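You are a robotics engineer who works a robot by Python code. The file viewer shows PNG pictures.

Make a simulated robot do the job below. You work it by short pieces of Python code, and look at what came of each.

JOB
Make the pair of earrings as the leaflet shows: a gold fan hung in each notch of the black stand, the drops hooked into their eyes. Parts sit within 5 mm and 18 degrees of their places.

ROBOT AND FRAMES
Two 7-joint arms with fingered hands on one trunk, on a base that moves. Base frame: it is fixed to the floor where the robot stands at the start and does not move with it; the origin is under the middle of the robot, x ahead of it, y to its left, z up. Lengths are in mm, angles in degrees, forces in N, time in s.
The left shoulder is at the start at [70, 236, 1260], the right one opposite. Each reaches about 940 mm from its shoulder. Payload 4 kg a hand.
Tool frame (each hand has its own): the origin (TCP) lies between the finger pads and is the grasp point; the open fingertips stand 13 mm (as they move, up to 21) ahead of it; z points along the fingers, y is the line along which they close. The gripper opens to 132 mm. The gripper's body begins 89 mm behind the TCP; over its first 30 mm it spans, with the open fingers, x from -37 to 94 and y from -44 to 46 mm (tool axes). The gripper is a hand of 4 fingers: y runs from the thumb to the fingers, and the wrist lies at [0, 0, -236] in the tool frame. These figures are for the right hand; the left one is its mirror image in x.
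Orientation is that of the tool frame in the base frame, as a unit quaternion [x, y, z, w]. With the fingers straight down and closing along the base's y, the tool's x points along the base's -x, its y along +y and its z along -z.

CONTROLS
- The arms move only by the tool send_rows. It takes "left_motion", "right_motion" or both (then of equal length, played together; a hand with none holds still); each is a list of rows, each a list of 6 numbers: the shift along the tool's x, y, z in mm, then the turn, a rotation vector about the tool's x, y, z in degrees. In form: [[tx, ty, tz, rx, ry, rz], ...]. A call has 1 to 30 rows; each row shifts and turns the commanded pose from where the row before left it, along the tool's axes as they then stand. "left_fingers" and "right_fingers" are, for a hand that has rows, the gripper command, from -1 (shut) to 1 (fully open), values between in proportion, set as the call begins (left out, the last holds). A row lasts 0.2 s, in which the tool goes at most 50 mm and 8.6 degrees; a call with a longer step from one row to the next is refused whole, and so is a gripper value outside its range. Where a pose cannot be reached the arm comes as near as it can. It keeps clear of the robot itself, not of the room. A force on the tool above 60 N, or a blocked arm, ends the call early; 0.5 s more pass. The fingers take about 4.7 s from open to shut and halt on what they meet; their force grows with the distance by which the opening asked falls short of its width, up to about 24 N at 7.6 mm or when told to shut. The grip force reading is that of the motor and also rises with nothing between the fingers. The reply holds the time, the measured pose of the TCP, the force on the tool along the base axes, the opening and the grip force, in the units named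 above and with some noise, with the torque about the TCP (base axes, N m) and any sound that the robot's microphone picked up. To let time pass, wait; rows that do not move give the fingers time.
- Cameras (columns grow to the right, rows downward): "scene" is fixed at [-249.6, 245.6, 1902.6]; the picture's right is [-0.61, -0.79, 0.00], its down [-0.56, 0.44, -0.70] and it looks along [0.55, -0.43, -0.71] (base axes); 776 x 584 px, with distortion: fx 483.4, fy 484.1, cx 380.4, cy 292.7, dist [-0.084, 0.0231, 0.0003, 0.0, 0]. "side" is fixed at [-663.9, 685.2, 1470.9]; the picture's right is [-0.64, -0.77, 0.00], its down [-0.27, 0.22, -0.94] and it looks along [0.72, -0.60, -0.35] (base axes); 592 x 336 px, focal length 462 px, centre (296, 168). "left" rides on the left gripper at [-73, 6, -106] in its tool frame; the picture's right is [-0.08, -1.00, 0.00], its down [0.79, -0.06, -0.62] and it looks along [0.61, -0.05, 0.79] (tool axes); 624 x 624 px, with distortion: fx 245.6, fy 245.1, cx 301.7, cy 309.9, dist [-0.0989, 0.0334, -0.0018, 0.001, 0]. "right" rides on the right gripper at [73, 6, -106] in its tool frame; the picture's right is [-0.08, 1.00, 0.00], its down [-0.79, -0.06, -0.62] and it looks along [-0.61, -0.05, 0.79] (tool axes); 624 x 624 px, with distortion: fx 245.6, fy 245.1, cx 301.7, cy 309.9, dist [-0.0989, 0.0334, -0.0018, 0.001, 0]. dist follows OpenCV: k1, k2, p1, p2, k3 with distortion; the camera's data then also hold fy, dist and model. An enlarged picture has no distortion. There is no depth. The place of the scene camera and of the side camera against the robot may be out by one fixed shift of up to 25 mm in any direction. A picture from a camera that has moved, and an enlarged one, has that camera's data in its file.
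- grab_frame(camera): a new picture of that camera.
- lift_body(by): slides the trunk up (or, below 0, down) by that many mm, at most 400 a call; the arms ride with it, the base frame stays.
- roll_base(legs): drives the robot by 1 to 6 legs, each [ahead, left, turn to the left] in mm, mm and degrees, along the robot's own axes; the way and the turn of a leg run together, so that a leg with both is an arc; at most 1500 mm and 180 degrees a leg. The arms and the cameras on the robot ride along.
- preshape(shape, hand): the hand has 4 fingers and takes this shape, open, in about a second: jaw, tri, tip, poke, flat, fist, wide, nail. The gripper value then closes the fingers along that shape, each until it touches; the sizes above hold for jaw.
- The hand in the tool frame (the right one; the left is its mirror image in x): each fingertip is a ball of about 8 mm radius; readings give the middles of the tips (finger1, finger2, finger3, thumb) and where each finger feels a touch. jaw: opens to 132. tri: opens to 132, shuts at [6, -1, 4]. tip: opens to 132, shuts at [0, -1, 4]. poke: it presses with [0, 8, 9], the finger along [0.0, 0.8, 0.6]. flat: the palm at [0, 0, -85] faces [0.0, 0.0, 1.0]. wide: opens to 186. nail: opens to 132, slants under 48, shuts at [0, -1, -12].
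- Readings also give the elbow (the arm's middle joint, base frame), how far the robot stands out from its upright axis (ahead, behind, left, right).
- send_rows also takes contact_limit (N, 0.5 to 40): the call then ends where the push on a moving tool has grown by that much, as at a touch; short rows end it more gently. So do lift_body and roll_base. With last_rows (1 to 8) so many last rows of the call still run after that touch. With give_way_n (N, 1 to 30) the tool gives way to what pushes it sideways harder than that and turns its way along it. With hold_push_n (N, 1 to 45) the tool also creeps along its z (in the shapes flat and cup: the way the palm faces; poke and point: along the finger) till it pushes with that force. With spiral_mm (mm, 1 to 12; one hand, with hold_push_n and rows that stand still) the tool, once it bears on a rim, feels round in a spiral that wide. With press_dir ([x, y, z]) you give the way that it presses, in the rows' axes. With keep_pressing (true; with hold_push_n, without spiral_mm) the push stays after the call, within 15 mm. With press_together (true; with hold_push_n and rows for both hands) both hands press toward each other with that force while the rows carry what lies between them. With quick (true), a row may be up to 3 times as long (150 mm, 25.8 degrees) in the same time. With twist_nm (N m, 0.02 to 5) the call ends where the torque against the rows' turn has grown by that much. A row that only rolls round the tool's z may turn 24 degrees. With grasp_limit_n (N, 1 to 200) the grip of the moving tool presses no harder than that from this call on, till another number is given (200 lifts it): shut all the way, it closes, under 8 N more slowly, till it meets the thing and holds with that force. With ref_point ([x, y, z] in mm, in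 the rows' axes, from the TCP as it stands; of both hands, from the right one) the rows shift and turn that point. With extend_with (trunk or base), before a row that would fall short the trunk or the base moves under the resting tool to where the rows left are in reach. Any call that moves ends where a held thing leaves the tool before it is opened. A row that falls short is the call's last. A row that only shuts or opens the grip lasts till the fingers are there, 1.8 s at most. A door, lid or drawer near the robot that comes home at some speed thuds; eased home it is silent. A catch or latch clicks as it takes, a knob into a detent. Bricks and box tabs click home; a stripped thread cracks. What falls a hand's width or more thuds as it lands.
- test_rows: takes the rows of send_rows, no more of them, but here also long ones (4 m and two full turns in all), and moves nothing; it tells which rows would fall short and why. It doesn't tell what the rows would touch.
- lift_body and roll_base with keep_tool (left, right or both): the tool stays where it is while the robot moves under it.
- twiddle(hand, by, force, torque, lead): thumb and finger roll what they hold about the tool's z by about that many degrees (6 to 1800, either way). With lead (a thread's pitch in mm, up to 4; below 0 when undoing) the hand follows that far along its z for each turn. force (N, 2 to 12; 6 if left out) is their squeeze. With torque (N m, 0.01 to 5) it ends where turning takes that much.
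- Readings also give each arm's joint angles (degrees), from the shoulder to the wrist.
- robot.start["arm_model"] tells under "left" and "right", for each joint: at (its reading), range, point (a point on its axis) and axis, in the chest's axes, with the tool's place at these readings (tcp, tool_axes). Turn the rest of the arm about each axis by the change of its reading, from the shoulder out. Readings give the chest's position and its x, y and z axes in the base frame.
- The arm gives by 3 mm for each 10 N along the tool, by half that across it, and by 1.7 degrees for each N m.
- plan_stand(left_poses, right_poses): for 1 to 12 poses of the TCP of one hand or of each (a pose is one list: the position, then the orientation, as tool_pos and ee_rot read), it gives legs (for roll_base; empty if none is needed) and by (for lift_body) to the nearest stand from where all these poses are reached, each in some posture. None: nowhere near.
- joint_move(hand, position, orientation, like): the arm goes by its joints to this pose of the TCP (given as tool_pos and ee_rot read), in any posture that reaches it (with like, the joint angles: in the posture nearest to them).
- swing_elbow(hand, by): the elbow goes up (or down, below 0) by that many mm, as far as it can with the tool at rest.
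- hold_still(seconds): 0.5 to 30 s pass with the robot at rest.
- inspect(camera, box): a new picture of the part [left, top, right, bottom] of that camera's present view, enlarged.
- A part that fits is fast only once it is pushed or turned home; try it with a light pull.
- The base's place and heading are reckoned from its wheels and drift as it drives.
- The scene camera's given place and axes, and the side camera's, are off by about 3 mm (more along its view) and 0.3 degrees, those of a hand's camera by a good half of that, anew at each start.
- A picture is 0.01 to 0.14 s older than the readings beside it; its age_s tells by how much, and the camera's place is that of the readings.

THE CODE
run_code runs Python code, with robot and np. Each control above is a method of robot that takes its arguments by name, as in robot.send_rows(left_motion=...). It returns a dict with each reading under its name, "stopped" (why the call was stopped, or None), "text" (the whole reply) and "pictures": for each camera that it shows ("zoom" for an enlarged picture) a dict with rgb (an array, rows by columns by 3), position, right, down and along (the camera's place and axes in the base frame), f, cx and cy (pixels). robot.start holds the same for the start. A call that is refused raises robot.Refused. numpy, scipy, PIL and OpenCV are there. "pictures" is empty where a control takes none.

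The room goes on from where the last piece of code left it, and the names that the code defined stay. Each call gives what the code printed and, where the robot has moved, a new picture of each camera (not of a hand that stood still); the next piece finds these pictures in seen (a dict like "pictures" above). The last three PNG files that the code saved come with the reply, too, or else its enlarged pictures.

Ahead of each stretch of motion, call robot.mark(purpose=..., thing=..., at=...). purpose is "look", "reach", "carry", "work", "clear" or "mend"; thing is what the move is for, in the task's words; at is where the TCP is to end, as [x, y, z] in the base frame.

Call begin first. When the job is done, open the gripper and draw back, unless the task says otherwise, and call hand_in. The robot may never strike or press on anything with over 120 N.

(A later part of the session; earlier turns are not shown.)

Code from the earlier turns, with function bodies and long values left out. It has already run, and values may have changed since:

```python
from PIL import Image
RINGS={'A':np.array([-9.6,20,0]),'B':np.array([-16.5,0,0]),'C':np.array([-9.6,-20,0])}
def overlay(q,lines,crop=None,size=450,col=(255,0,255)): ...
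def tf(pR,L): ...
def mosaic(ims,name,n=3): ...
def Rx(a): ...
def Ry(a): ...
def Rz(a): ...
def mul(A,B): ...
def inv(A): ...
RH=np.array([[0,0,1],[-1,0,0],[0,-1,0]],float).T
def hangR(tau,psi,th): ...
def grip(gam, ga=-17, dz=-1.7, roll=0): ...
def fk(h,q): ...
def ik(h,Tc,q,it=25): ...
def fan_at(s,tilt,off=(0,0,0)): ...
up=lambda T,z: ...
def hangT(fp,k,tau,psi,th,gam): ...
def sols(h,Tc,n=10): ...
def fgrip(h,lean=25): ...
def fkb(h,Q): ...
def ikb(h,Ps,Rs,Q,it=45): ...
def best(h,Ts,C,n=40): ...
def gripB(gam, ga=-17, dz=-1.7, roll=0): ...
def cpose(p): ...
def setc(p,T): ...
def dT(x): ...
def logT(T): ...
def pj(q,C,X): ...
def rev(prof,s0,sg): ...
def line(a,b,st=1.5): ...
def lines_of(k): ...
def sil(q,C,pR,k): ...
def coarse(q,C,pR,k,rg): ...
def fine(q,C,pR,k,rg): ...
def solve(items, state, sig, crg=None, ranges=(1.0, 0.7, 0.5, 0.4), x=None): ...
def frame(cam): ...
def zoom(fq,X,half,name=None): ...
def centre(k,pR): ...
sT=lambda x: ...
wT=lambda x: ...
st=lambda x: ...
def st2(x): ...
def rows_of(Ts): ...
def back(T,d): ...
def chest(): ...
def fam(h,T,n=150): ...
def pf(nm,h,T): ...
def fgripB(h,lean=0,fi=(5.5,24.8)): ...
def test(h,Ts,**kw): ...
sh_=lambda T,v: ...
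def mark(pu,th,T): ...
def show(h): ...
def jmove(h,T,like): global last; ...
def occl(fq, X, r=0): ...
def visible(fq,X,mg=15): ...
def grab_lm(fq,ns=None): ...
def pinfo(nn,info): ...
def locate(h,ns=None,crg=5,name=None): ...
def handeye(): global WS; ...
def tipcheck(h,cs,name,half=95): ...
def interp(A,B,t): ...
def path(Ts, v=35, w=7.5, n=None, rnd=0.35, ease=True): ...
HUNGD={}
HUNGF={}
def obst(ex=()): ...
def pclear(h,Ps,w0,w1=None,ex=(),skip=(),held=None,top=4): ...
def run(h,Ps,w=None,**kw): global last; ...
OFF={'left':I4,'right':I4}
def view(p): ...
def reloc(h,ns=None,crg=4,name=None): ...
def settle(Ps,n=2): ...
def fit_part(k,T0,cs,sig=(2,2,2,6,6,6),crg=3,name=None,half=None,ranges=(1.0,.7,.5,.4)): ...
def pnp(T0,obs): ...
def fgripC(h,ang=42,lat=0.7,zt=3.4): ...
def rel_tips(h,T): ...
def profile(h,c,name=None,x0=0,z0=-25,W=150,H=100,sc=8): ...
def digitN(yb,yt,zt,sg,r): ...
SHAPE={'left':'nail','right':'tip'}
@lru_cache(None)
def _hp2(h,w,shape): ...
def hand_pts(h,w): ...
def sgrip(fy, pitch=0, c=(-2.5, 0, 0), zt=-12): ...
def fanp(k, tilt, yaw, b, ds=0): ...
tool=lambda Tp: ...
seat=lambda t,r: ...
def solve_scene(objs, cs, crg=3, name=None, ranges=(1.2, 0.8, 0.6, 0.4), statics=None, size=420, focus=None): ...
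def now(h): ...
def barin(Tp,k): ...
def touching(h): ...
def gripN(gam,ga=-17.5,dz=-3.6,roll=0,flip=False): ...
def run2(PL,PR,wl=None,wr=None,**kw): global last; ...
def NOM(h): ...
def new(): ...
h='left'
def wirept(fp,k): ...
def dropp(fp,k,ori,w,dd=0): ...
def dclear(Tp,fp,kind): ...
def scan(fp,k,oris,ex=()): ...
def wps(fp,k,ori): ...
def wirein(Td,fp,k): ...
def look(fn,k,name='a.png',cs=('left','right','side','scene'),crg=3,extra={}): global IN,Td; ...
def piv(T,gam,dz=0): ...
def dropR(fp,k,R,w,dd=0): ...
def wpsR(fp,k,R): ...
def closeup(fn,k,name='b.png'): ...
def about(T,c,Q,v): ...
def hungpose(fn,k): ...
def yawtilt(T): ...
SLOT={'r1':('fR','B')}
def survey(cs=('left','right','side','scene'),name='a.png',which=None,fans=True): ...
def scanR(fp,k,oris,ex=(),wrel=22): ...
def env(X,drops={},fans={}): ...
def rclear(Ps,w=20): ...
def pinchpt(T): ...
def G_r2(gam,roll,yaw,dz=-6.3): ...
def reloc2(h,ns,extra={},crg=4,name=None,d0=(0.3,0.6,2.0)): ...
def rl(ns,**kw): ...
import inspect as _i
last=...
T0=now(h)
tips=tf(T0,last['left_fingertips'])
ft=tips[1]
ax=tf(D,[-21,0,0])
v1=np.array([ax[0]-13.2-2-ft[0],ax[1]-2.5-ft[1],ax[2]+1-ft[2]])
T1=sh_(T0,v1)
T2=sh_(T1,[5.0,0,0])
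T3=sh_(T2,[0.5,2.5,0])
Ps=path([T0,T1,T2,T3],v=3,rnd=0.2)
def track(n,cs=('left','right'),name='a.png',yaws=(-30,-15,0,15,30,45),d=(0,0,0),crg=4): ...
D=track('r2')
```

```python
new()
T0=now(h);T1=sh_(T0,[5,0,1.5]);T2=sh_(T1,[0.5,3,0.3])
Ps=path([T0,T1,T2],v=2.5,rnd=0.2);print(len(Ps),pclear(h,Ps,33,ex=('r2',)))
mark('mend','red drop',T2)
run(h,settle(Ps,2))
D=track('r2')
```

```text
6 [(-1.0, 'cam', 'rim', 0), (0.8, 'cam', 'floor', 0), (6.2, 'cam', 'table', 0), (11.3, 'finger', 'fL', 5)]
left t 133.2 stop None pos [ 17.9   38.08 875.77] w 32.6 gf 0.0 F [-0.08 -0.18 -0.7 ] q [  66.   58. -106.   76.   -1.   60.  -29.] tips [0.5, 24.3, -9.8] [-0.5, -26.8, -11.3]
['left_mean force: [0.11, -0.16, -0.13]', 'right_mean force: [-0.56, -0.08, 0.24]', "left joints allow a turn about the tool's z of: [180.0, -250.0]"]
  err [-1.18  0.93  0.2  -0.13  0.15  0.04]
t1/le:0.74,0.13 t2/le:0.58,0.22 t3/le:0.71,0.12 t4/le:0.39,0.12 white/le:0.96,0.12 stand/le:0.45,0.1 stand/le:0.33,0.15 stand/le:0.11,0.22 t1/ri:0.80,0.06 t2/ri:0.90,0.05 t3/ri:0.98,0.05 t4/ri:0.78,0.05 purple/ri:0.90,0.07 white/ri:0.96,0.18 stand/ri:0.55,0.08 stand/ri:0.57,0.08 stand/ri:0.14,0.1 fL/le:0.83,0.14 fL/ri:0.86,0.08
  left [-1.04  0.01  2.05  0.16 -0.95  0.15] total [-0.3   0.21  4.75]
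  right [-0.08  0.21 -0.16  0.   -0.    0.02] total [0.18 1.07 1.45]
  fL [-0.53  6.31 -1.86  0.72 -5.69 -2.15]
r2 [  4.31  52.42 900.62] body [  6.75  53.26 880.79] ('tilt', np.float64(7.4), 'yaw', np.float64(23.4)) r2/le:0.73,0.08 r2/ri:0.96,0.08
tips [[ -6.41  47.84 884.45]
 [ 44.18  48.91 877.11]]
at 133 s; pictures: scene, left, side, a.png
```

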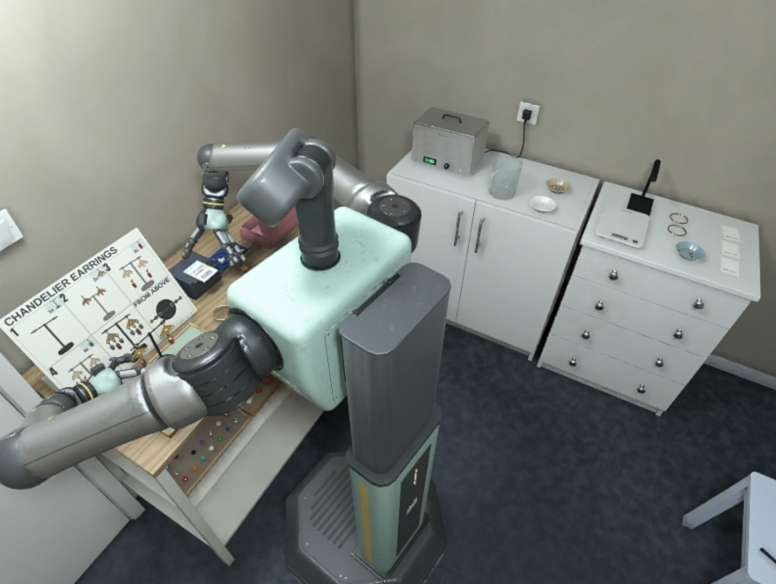

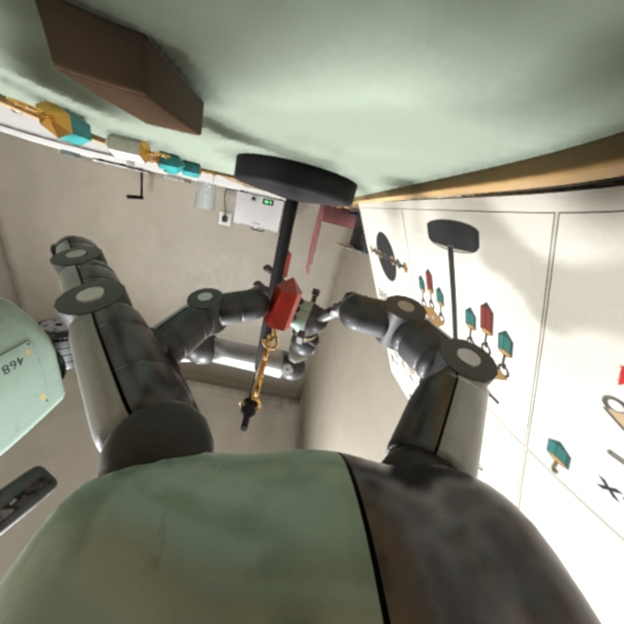

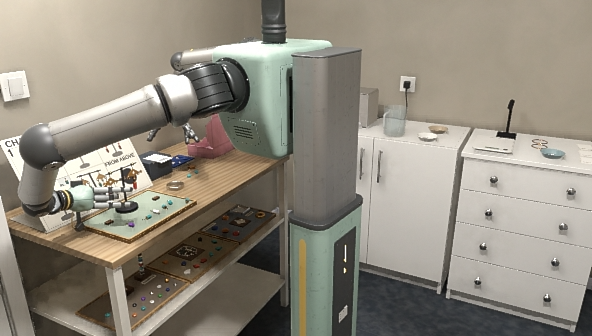

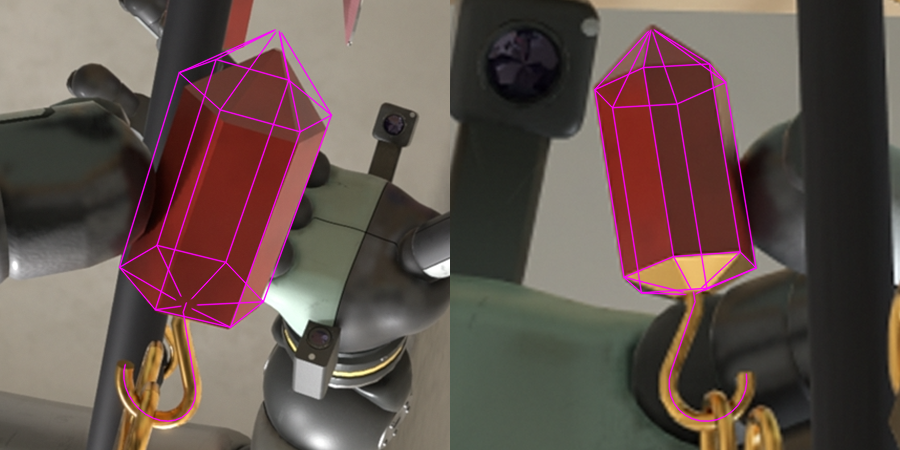

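```python
print(OFF['left'],logT(OFF['left']),OFF['right'],logT(OFF['right']))
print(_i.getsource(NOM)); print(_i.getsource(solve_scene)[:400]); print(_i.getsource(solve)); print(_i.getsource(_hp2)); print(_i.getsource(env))
Tm_=(np.array([0,0,900.]),np.eye(3));wc_=lambda x:mul(mul(Tm_,dT(np.array(x))),inv(Tm_))
OFF['left']=mul(inv(wc_([-1.04,0.01,2.05,0.16,-0.95,0.15])),OFF['left'])
OFF['right']=mul(inv(wc_([-0.08,0.21,-0.16,0,0,0.02])),OFF['right'])
print(logT(mul(mul(inv(Tm_),OFF['left']),Tm_)))
```

```text
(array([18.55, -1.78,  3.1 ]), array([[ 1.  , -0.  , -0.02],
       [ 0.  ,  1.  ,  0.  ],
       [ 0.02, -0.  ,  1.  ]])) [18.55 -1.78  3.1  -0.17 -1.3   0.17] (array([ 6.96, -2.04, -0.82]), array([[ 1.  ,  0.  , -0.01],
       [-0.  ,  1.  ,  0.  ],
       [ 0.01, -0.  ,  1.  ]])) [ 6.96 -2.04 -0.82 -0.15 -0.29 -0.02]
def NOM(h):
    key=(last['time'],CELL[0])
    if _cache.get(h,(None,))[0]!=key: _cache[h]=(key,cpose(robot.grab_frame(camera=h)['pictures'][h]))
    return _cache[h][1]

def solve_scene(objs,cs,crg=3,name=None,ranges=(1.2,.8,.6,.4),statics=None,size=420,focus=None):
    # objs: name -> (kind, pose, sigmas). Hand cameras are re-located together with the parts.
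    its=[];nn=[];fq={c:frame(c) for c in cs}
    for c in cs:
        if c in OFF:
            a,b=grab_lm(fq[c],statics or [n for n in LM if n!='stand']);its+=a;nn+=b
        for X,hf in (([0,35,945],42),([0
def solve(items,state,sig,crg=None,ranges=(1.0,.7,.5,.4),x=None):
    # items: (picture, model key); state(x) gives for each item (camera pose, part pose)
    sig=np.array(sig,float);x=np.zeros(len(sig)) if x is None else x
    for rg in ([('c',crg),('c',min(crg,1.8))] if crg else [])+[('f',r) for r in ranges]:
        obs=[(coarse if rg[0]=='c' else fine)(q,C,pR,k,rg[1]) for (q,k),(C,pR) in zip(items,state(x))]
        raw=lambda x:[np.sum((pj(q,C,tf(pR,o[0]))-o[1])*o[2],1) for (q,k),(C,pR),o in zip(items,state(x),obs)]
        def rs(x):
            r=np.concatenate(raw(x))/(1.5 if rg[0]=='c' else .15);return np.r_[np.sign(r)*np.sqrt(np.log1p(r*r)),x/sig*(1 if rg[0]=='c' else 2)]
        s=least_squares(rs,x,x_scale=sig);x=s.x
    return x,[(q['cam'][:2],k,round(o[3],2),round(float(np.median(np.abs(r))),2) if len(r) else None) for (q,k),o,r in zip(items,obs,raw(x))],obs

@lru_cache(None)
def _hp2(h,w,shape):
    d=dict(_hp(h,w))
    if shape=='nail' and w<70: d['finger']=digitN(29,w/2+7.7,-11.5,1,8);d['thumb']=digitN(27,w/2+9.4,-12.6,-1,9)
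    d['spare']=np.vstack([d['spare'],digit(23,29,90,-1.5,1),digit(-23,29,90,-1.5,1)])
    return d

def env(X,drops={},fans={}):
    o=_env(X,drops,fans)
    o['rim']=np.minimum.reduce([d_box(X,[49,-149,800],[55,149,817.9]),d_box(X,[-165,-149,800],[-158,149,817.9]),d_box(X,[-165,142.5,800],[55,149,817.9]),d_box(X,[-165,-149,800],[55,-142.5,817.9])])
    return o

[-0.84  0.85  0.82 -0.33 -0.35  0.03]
at 133 s; pictures: none, as the robot has not moved
```

```python
src=_i.getsource(solve_scene).replace("[2.5,2.5,2.5,.3,.3,.3]","[2.0,2.0,2.0,RS[0],RS[0],RS[0]]")
RS=[0.06]
import linecache
def define(src,tag):
    fnm='<def-%s>'%tag;linecache.cache[fnm]=(len(src),None,src.splitlines(True),fnm);exec(compile(src,fnm,'exec'),globals())
define(src,'ss')
def fitdrop(n,T0,cs=('left','right'),name='a.png',yaws=(0,),crg=3):
    fq={c:frame(c) for c in cs};X=centre(n[0],T0)
    its=[(zoom(fq[c],X,30),n[0]) for c in cs if visible(fq[c],X)];cp=[cpose(q) for q,_ in its];bs=None
    for y in yaws:
        T1=(T0[0],T0[1]@Rx(y));x,info,obs=solve(its,lambda x:[(c,mul(T1,dT(x))) for c in cp],[2,2,2,8,4,4],crg,(1.6,1.2,.8,.5,.4));T=mul(T1,dT(x))
        sc=sum((np.abs(np.sum((pj(q,c,tf(T,o[0]))-o[1])*o[2],1))<.15).sum() for (q,_),c,o in zip(its,cp,obs))
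        if bs is None or sc>bs[0]: bs=(sc,T,info)
    print(n,bs[1][0],'body',tf(bs[1],[-20,0,0]),yawtilt(bs[1]),end=' ');pinfo([n]*len(its),bs[2])
    print('tips',tf(now(h),last[h+'_fingertips'])[[1,3]])
    mosaic([overlay(q,[tf(bs[1],L) for L in lines_of(n[0])],size=450) for q,_ in its],name,len(its));return bs[1]
new();solve_scene({},['left','right'])
D=fitdrop('r2',(np.array([5.5,47,902.]),Ry(-7)@Rz(20)@RH),yaws=(-20,0))
```

```text
t1/le:0.76,0.16 t2/le:0.55,0.15 t3/le:0.75,0.07 t4/le:0.59,0.09 white/le:0.94,0.09 stand/le:0.53,0.1 stand/le:0.34,0.13 stand/le:0.18,0.06 t1/ri:0.78,0.08 t2/ri:0.91,0.05 t3/ri:0.97,0.05 t4/ri:0.78,0.03 purple/ri:0.92,0.06 white/ri:0.96,0.18 stand/ri:0.54,0.08 stand/ri:0.56,0.06 stand/ri:0.14,0.08
  left [ 0.18 -0.64  0.28  0.11 -0.02 -0.03] total [ 0.65 -0.52  2.66]
  right [-0.02  0.12 -0.13 -0.    0.    0.  ] total [0.16 0.96 1.49]
r2 [  5.47  46.23 902.14] body [  7.98  46.64 882.3 ] ('tilt', np.float64(7.3), 'yaw', np.float64(23.2)) r2/le:0.92,0.04 r2/ri:0.93,0.08
tips [[ -5.32  47.19 882.73]
 [ 45.14  48.1  874.56]]
at 133 s; pictures: a.png
```

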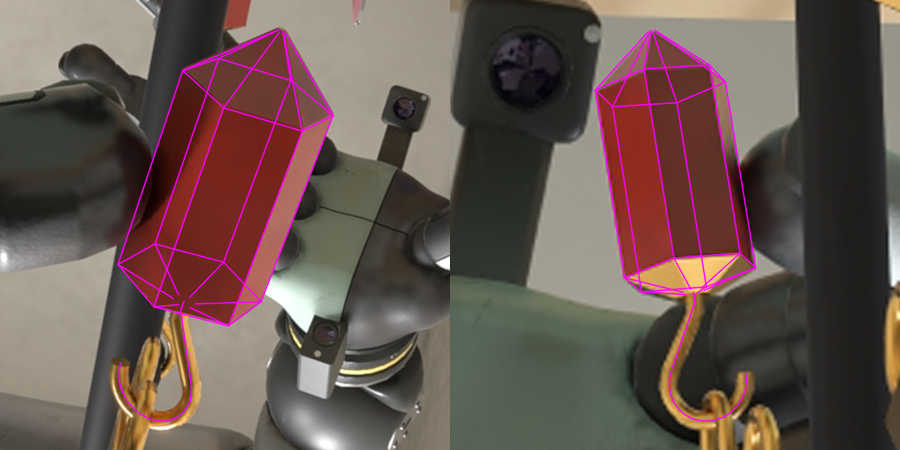

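```python
new()
tp=tf(now(h),last['left_fingertips']);ims=[]
for c,X,hf in (('left',tp[1]+[5,0,0],22),('left',tp[3],22),('right',tp[1]+[5,0,0],22),('right',tp[3],22),('side',tp[1]+[5,0,0],25),('scene',tp[1]+[5,0,0],25)):
    q=zoom(frame(c),X,hf);ims.append(np.array(Image.fromarray(q['rgb']).resize((520,520))))
mosaic(ims,'a.png',3)
print(last['left_touch'],last['left_fingertips'])
```

```text
Traceback (most recent call last):
  File "code104", line 6, in <module>
    print(last['left_touch'],last['left_fingertips'])
          ~~~~^^^^^^^^^^^^^^
KeyError: 'left_touch'
at 133 s; pictures: a.png
```

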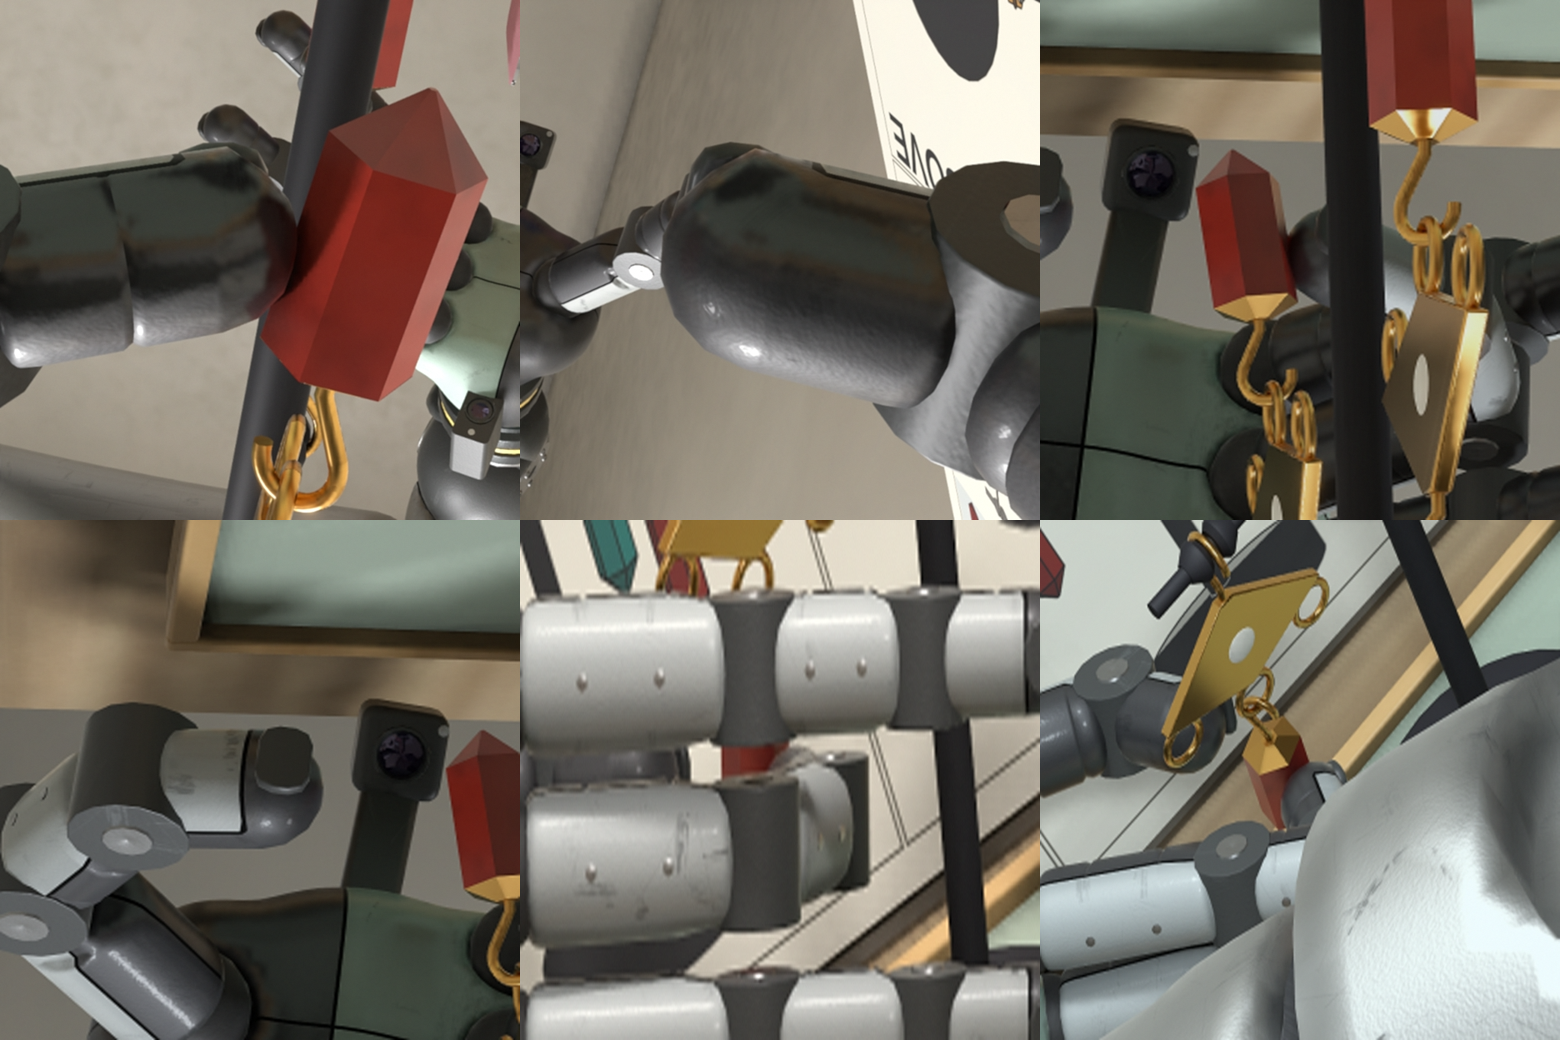

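```python
new()
T0=now(h);T1=sh_(T0,[2.0,4,1.0])
Ps=path([T0,T1],v=2);c_=pclear(h,Ps,33,ex=('r2',));print(len(Ps),c_)
mark('mend','red drop',T1)
run(h,settle(Ps,2))
new();solve_scene({},['left','right'])
D=fitdrop('r2',sh_(D,[1,1.5,0]),yaws=(-20,0))
```

```text
5 [(1.7, 'cam', 'rim', 0), (3.4, 'cam', 'floor', 0), (7.2, 'cam', 'table', 0), (11.0, 'finger', 'fL', 4)]
left t 134.5 stop None pos [ 20.22  41.63 877.52] w 32.6 gf 0.0 F [ 0.48  0.12 -0.6 ] q [  66.   58. -106.   75.   -2.   60.  -29.] tips [0.5, 24.3, -9.8] [-0.5, -26.8, -11.3]
['left_mean force: [-0.16, 0.25, -0.03]', 'right_mean force: [-0.38, -0.2, 0.41]', "left joints allow a turn about the tool's z of: [180.0, -250.0]"]
  err [ 0.36 -0.06 -0.25  0.1  -0.04  0.02]
t1/le:0.70,0.2 t2/le:0.52,0.14 t3/le:0.72,0.08 t4/le:0.60,0.06 white/le:0.94,0.07 stand/le:0.44,0.17 stand/le:0.34,0.21 stand/le:0.03,0.18 t1/ri:0.80,0.08 t2/ri:0.91,0.06 t3/ri:0.98,0.05 t4/ri:0.77,0.03 purple/ri:0.90,0.06 white/ri:0.96,0.18 stand/ri:0.55,0.08 stand/ri:0.57,0.08 stand/ri:0.14,0.1
  left [-1.19 -0.76 -0.25 -0.02 -0.02  0.05] total [-0.33 -1.54  3.1 ]
  right [ 0.04  0.01  0.02  0.01 -0.    0.  ] total [0.22 0.96 1.48]
r2 [  5.86  50.36 901.44] body [  8.87  51.29 881.69] ('tilt', np.float64(9.1), 'yaw', np.float64(23.6)) r2/le:0.59,0.14 r2/ri:0.97,0.06
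tips [[ -4.46  50.53 883.85]
 [ 46.02  51.55 875.74]]
at 135 s; pictures: scene, left, side, a.png
```

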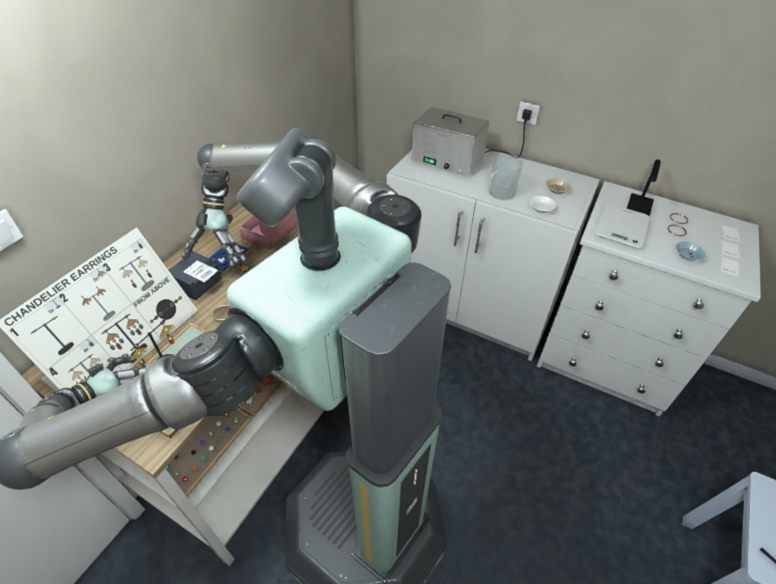

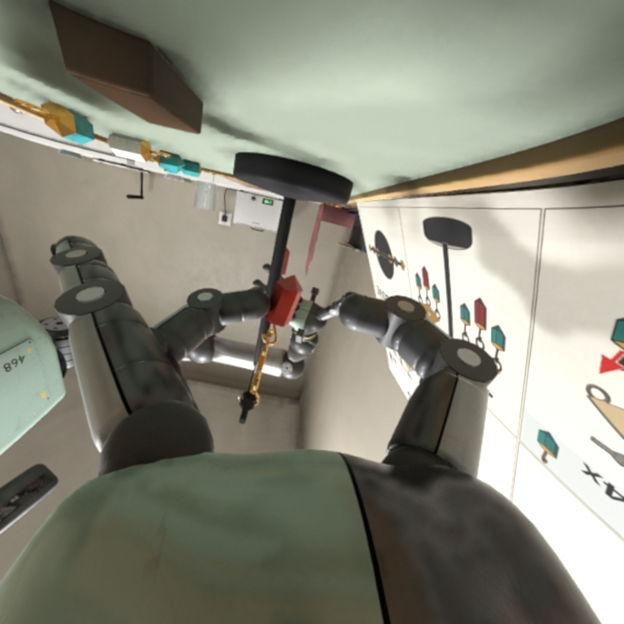

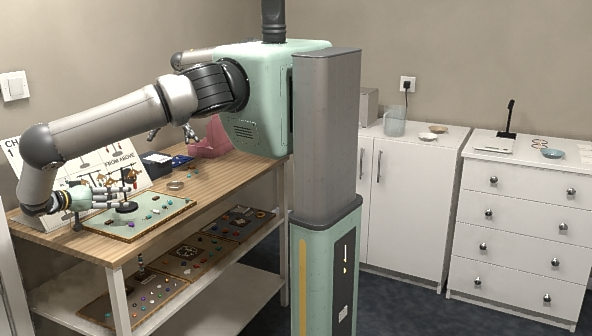

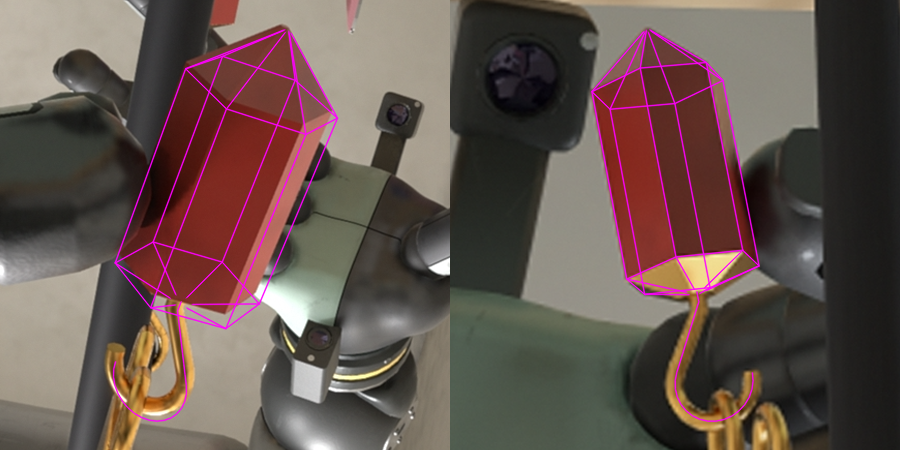

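```python
new()
for s_ in (45,47):
    D=fitdrop('r2',(np.array([6,s_,902.3]),Ry(-8.5)@Rz(23)@RH),yaws=(-15,0,15))
print(tf(mul(inv(now(h)),D),[-20,0,0]))
```

```text
r2 [  5.91  50.09 901.55] body [  8.92  50.98 881.8 ] ('tilt', np.float64(9.0), 'yaw', np.float64(23.5)) r2/le:0.60,0.14 r2/ri:0.98,0.05
tips [[ -4.46  50.53 883.85]
 [ 46.02  51.55 875.74]]
r2 [  5.88  50.3  901.44] body [  8.87  51.28 881.69] ('tilt', np.float64(9.1), 'yaw', np.float64(24.1)) r2/le:0.60,0.14 r2/ri:0.98,0.07
tips [[ -4.46  50.53 883.85]
 [ 46.02  51.55 875.74]]
[  0.1   10.81 -10.66]
at 135 s; pictures: a.png
```

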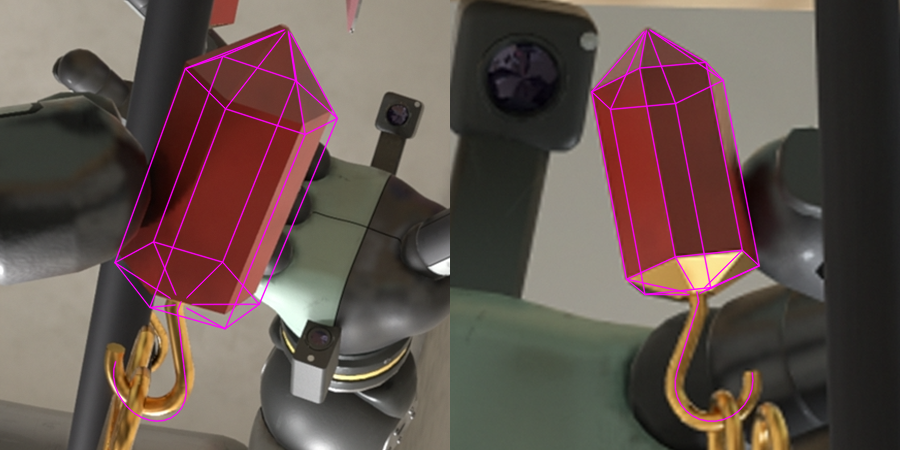

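```python
def fitdrop(n,T0,cs=('left','right'),name='a.png',yaws=(0,),crg=3,sl=1.0,fanfree=None):
    fq={c:frame(c) for c in cs};X=centre(n[0],T0)
    its=[(zoom(fq[c],X,30),n[0]) for c in cs if visible(fq[c],X)];cp=[cpose(q) for q,_ in its];bs=None
    for y in yaws:
        T1=(T0[0],T0[1]@Rx(y));S_=lambda x:[(sh_(c,x[6:9]) if q['cam']=='left' else c,mul(T1,dT(x[:6]))) for c,(q,_) in zip(cp,its)]
        x,info,obs=solve(its,S_,[2,2,2,8,4,4,sl,sl,sl],crg,(1.6,1.2,.8,.5,.4));T=mul(T1,dT(x[:6]))
        sc=sum((np.abs(np.sum((pj(q,c,tf(T,o[0]))-o[1])*o[2],1))<.12).sum() for (q,_),(c,_),o in zip(its,S_(x),obs))
        print('   try',y,sc,T[0],yawtilt(T)[3],x[6:9])
        if bs is None or sc>bs[0]: bs=(sc,T,info,S_(x),x)
    print(n,bs[1][0],'body',tf(bs[1],[-20,0,0]),yawtilt(bs[1]),end=' ');pinfo([n]*len(its),bs[2])
    print('tips',tf(now(h),last[h+'_fingertips'])[[1,3]]+bs[4][6:9])
    mosaic([overlay(setc(q,c),[tf(bs[1],L) for L in lines_of(n[0])],size=450) for (q,_),(c,_) in zip(its,bs[3])],name,len(its));return bs[1]
new()
D=fitdrop('r2',(np.array([6.6,47,902.3]),Ry(-8.5)@Rz(15)@RH),cs=('left','right','scene'),yaws=(-15,0,15),sl=1.5)
```

```text
try -15 170 [  6.05  48.36 902.37] 0.4 [ 0.83 -0.03  0.38]
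   try 0 294 [  6.25  47.98 902.19] 22.9 [0.77 1.19 0.13]
   try 15 294 [  6.25  47.98 902.19] 23.1 [0.77 1.2  0.12]
r2 [  6.25  47.98 902.19] body [  9.36  48.6  882.44] ('tilt', np.float64(9.1), 'yaw', np.float64(22.9)) r2/le:0.95,0.03 r2/ri:0.99,0.04 r2/sc:0.82,0.03
tips [[ -3.69  51.71 883.98]
 [ 46.78  52.74 875.87]]
at 135 s; pictures: a.png
```

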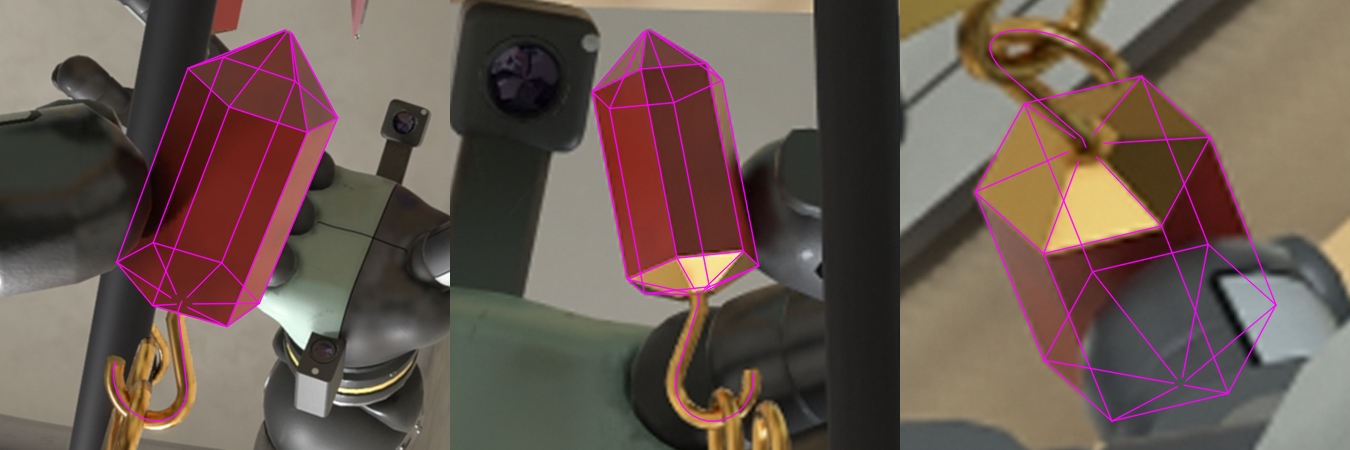

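```python
OFF['left']=mul((np.array([0.77,1.19,0.13]),np.eye(3)),OFF['left'])
print(RINGS,RH,SHAPE)
def topR(psi): return hangR(0,psi,90)
def topT(P,psi,zt=4.5):
    R=topR(psi);return np.array(P,float)-R@[0,-0.6,zt],R
new();T0=now(h);print(T0)
T1=sh_(T0,[-11,-3,-1])
Pa=path([T0,T1],v=3.5)
Pc=np.array([0,45.2,882.])
W=[T1,(Pc+[-2,10,8],hangR(3,0,20)),(Pc+[0,12,12],hangR(0,0,45)),(Pc+[0,6,17],hangR(0,-3,70)),topT(Pc+[0,0,10],-7)]
Pb=path(W,v=20,w=7.5)
print(len(Pa),len(Pb),pclear(h,Pb,33,top=6),rclear(Pb))
print(test(h,(Pa+Pb[1:])[1:]))
SHAPE[h]='tip'
print(pclear(h,[W[-1]],132,top=5),pclear(h,[topT(Pc,-7),topT(Pc,-30)],14,ex=('r2',),top=5))
Pr=np.array([0,-45.,882]);print(pclear(h,path([topT(Pc,-30),topT((Pc+Pr)/2,-5),topT(Pr,14)],v=8),30,top=5),rclear([topT(Pr,14),topT(Pr,-30)]))
SHAPE[h]='nail'
for T in (topT(Pc,-7),topT(Pc,-30),topT(Pr,14),topT(Pr,-30)): pf('',h,T)
```

```text
{'A': array([-9.6, 20. ,  0. ]), 'B': array([-16.5,   0. ,   0. ]), 'C': array([ -9.6, -20. ,   0. ])} [[ 0. -1.  0.]
 [ 0.  0. -1.]
 [ 1.  0.  0.]] {'left': 'nail', 'right': 'nail'}
(array([ 19.77,  42.07, 877.39]), array([[ 0.14, -0.99, -0.05],
       [-0.26,  0.01, -0.96],
       [ 0.95,  0.15, -0.26]]))
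7 14 [(-1.0, 'finger', 'r2', 0), (3.3, 'cam', 'rim', 0), (4.9, 'cam', 'floor', 0), (7.6, 'cam', 'table', 0), (13.1, 'thumb', 'r2', 13), (14.5, 'finger', 'fL', 9)] 274.0
every row is in reach
[(21.1, 'thumb', 'fL', 0), (24.0, 'finger', 'fL', 0), (24.1, 'palm', 'bar', 0), (24.3, 'thumb', 'bar', 0), (25.1, 'palm', 'fL', 0)] [(13.2, 'thumb', 'fL', 0), (14.2, 'palm', 'bar', 0), (14.8, 'finger', 'fL', 1), (14.8, 'thumb', 'bar', 1), (15.1, 'palm', 'fL', 1)]
[(4.5, 'finger', 'r2', 2), (6.6, 'thumb', 'r1', 14), (7.0, 'finger', 'r1', 13), (7.4, 'thumb', 'r2', 0), (10.8, 'thumb', 'post', 6)] 188.0
 left
    19 [ 104.   36. -122.  100.  -65.    7.  -27.] [-138.  265. 1315.]
 left
    19 [ 104.   36. -122.  100.  -65.    7.  -50.] [-138.  265. 1315.]
 left
    21 [ 103.   22. -122.   94.  -63.   10.    3.] [-115.  186. 1320.]
 left
    21 [ 103.   22. -122.   94.  -63.   10.  -41.] [-115.  187. 1320.]
at 135 s; pictures: scene, side
```

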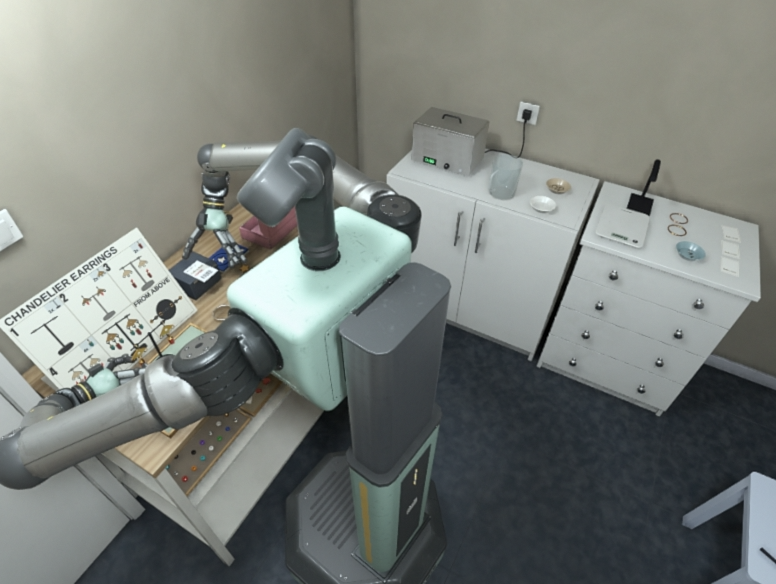

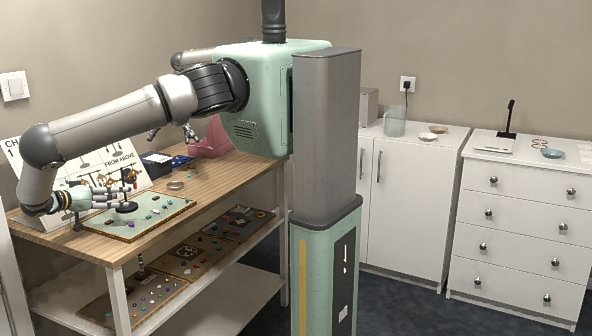

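```python
new();T0=now(h);T1=sh_(T0,[-12,-3,-0.5]);W[0]=T1
Pa=path([T0,T1],v=3.5,ease=False);Pb=path(W,v=20,w=7.0)
mark('mend','red drop',W[-1])
run(h,settle(Pa+Pb[1:],1))
RS[0]=0.12
survey(cs=('left','right','side','scene'))
```

```text
left t 138.4 stop None pos [ -0.53  44.38 894.74] w 32.6 gf 0.1 F [-0.52 -0.21 -0.2 ] q [ 107.   35. -125.  101.  -63.    9.  -25.] tips [0.5, 24.3, -9.8] [-0.5, -26.8, -11.3]
["left joints allow a turn about the tool's z of: [150.0, -200.0]"]
  err [ 0.87 -0.17  1.76  0.03 -0.02 -0.33]
t1/le:0.98,0.06 t3/le:0.92,0.04 purple/le:0.98,0.05 stand/le:0.36,0.1 stand/le:0.22,0.08 stand/le:0.22,0.1 t1/ri:0.78,0.08 t2/ri:0.91,0.05 t3/ri:0.98,0.05 t4/ri:0.79,0.03 purple/ri:0.93,0.05 white/ri:0.95,0.18 stand/ri:0.51,0.08 stand/ri:0.57,0.08 stand/ri:0.15,0.08 stand/si:0.35,0.08 stand/si:0.31,0.05 stand/si:0.07,0.06 stand/sc:0.10,0.05 stand/sc:0.27,0.06 stand/sc:0.02,0.09 fL/le:0.56,0.12 fR/le:0.15,0.18 fL/ri:0.79,0.06 fR/ri:0.88,0.05 fL/si:0.57,0.06 fR/si:0.58,0.05 fL/sc:0.03,0.13 fR/sc:0.37,0.05
  left [ 1.02 -1.01  0.52  0.04  0.19 -0.02] total [-0.07 -2.34  1.31]
  right [ 1.04 -0.75  0.02  0.05  0.02  0.03] total [0.6  0.91 0.63]
  fL [ 0.09 -0.55 -0.37  0.09 -0.62  0.43]
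  fR [ 0.1  -1.02 -0.27  0.05 -0.18 -0.02]
fL ('bar at u,n', array([28.74, -0.02]), 'ds', np.float64(0.52), 'yaw', np.float64(-1.3)) [-0.01  0.42 -0.25 -1.32  0.04  0.41]
fR ('bar at u,n', array([28.73, -0.  ]), 'ds', np.float64(-0.21), 'yaw', np.float64(-0.7)) [ 0.07  0.02 -0.55 -0.7  -0.01 -0.27]
r1 [  0.37 -44.92 901.89] ('tilt', np.float64(0.1), 'yaw', np.float64(43.2)) r1/le:0.18,0.08 r1/ri:0.96,0.03 r1/sc:0.02,0.02
r2 [  0.3   45.32 901.58] ('tilt', np.float64(0.6), 'yaw', np.float64(20.7)) r2/le:0.88,0.03 r2/ri:0.74,0.04 r2/si:0.97,0.06
at 138 s; pictures: scene, left, side, a.png
```

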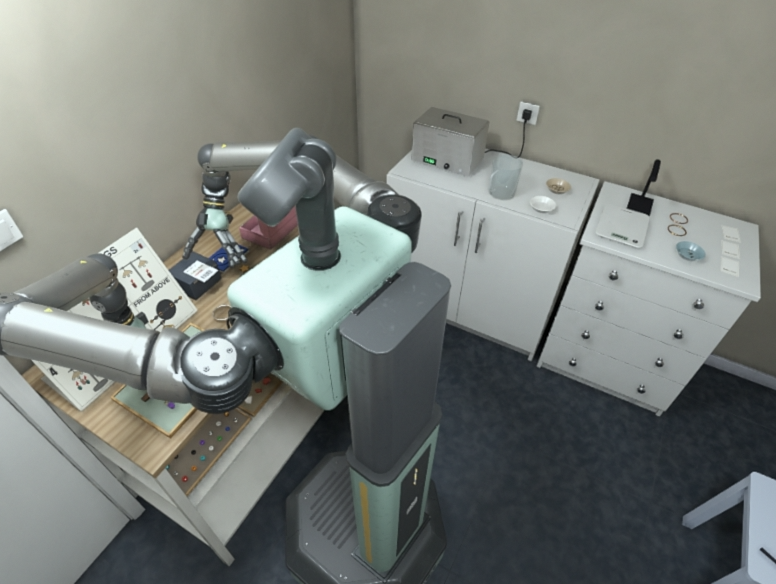

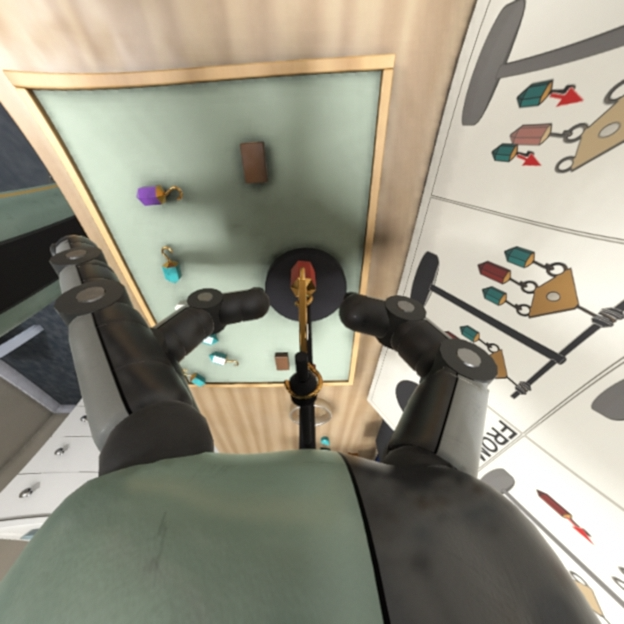

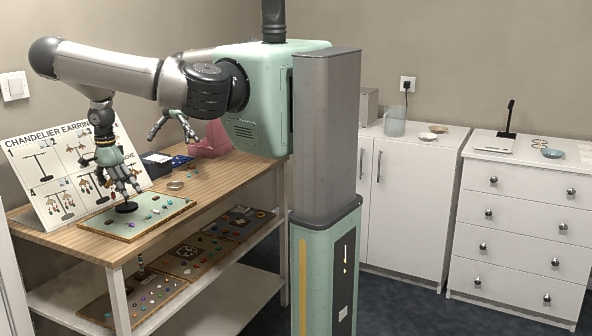

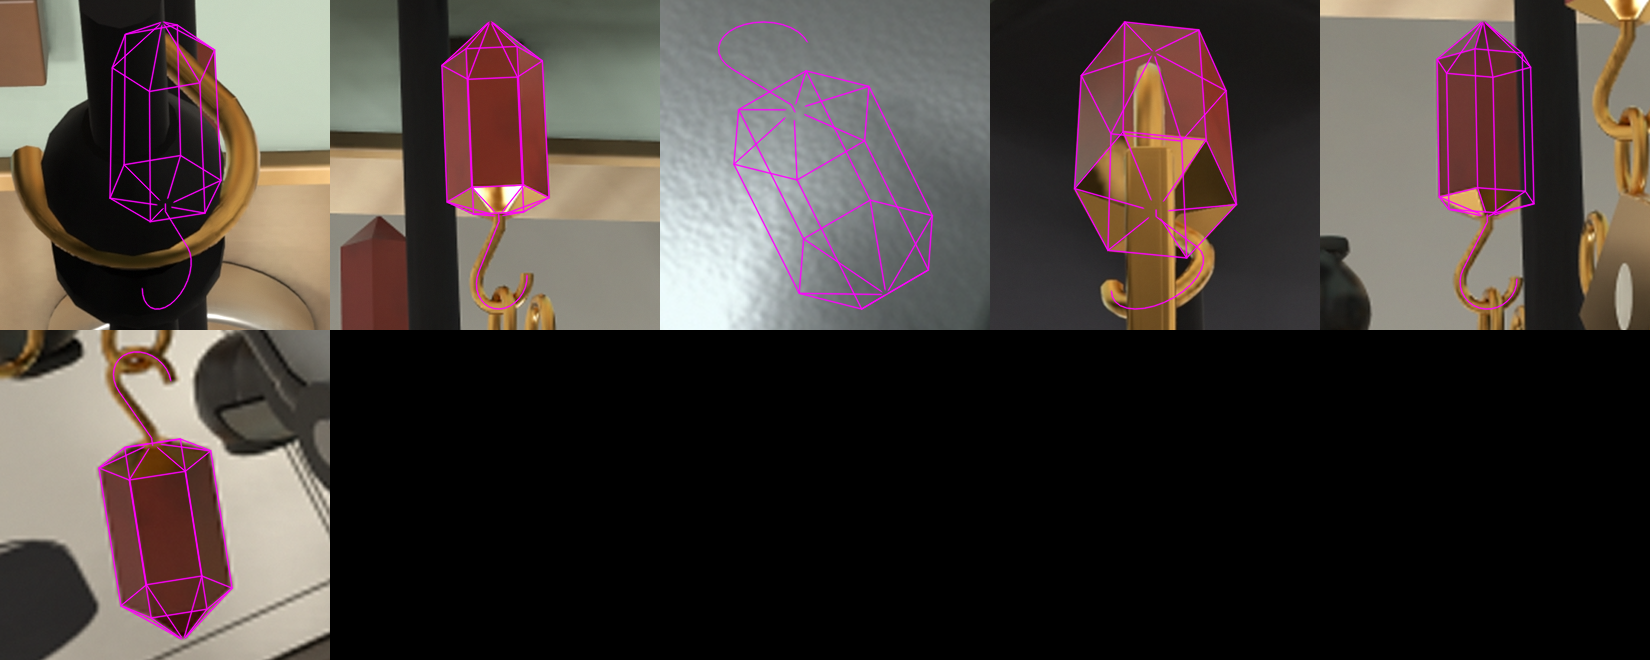

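```python
Pc=tf(HUNGD['r2'],[-20,0,0]);Tg=topT(Pc,-9)
mark('mend','red drop',Tg)
last=robot.preshape(shape='tip',hand='left');SHAPE[h]='tip'
new();Ps=path([now(h),Tg],v=2);c_=pclear(h,Ps,132,132,top=3);print(c_,pclear(h,[Tg],26,top=4));assert c_[0][0]>5
run(h,settle(Ps,10),26)
survey(cs=('left','right','side'),which=['r2'])
print(tf(now(h),last['left_fingertips'])[[1,3]],rel_tips(h,HUNGD['r2']),tf(mul(inv(now(h)),HUNGD['r2']),[-20,0,0]))
tipcheck(h,('left','right','side'),'b.png')
```

```text
[(13.7, 'palm', 'bar', 7), (14.7, 'palm', 'fL', 7), (14.7, 'thumb', 'fL', 7)] [(4.9, 'thumb', 'r2', 0), (5.1, 'finger', 'r2', 0), (13.7, 'palm', 'bar', 0), (13.7, 'thumb', 'fL', 0)]
left t 142.8 stop None pos [ -0.75  46.62 887.55] w 25.7 gf 0.1 F [ 0.54 -0.01  0.1 ] q [ 107.   35. -126.  101.  -62.    8.  -27.] tips [0.0, 20.9, 5.4] [-0.3, -23.7, 3.0]
['left_mean force: [0.0, -0.01, 0.06]', 'right_mean force: [-0.02, -0.04, 0.01]', "left joints allow a turn about the tool's z of: [150.0, -200.0]"]
  err [-1.11  0.44 -1.47 -0.   -0.16 -0.27]
t1/le:0.98,0.06 t3/le:0.90,0.05 purple/le:1.00,0.05 stand/le:0.33,0.09 stand/le:0.23,0.09 stand/le:0.16,0.08 t1/ri:0.80,0.08 t2/ri:0.90,0.05 t3/ri:0.97,0.05 t4/ri:0.79,0.03 purple/ri:0.91,0.06 white/ri:0.95,0.18 stand/ri:0.54,0.08 stand/ri:0.58,0.08 stand/ri:0.15,0.1 stand/si:0.44,0.06 stand/si:0.40,0.06 stand/si:0.12,0.1 fL/le:0.75,0.09 fL/ri:0.80,0.07 fR/ri:0.88,0.06 fR/si:0.63,0.05
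  left [-0.21  0.08 -0.66  0.02  0.1  -0.07] total [-0.32 -0.37  1.72]
  right [-0.11  0.1   0.15 -0.   -0.01 -0.01] total [0.35 1.05 0.72]
  fL [ 0.08 -0.13 -0.08  0.34 -0.23  0.63]
  fR [-0.01  0.03  0.04 -0.01  0.02 -0.04]
fL ('bar at u,n', array([28.66, -0.05]), 'ds', np.float64(0.71), 'yaw', np.float64(-1.0)) [ 0.07  0.28 -0.33 -0.98 -0.18  1.05]
fR ('bar at u,n', array([28.74, -0.04]), 'ds', np.float64(-0.21), 'yaw', np.float64(-0.7)) [ 0.06  0.05 -0.5  -0.71  0.   -0.31]
r2 [  0.32  45.29 901.59] ('tilt', np.float64(0.5), 'yaw', np.float64(20.8)) r2/le:0.86,0.05 r2/ri:0.74,0.05 r2/si:0.77,0.08
[[-21.59  49.92 881.55]
 [ 22.53  43.39 883.87]] [[-20.25  18.68 -12.01]
 [-17.5  -20.22   9.77]] [ 1.2  -1.27  5.32]
at 143 s; pictures: scene, left, side, a.png, b.png
```

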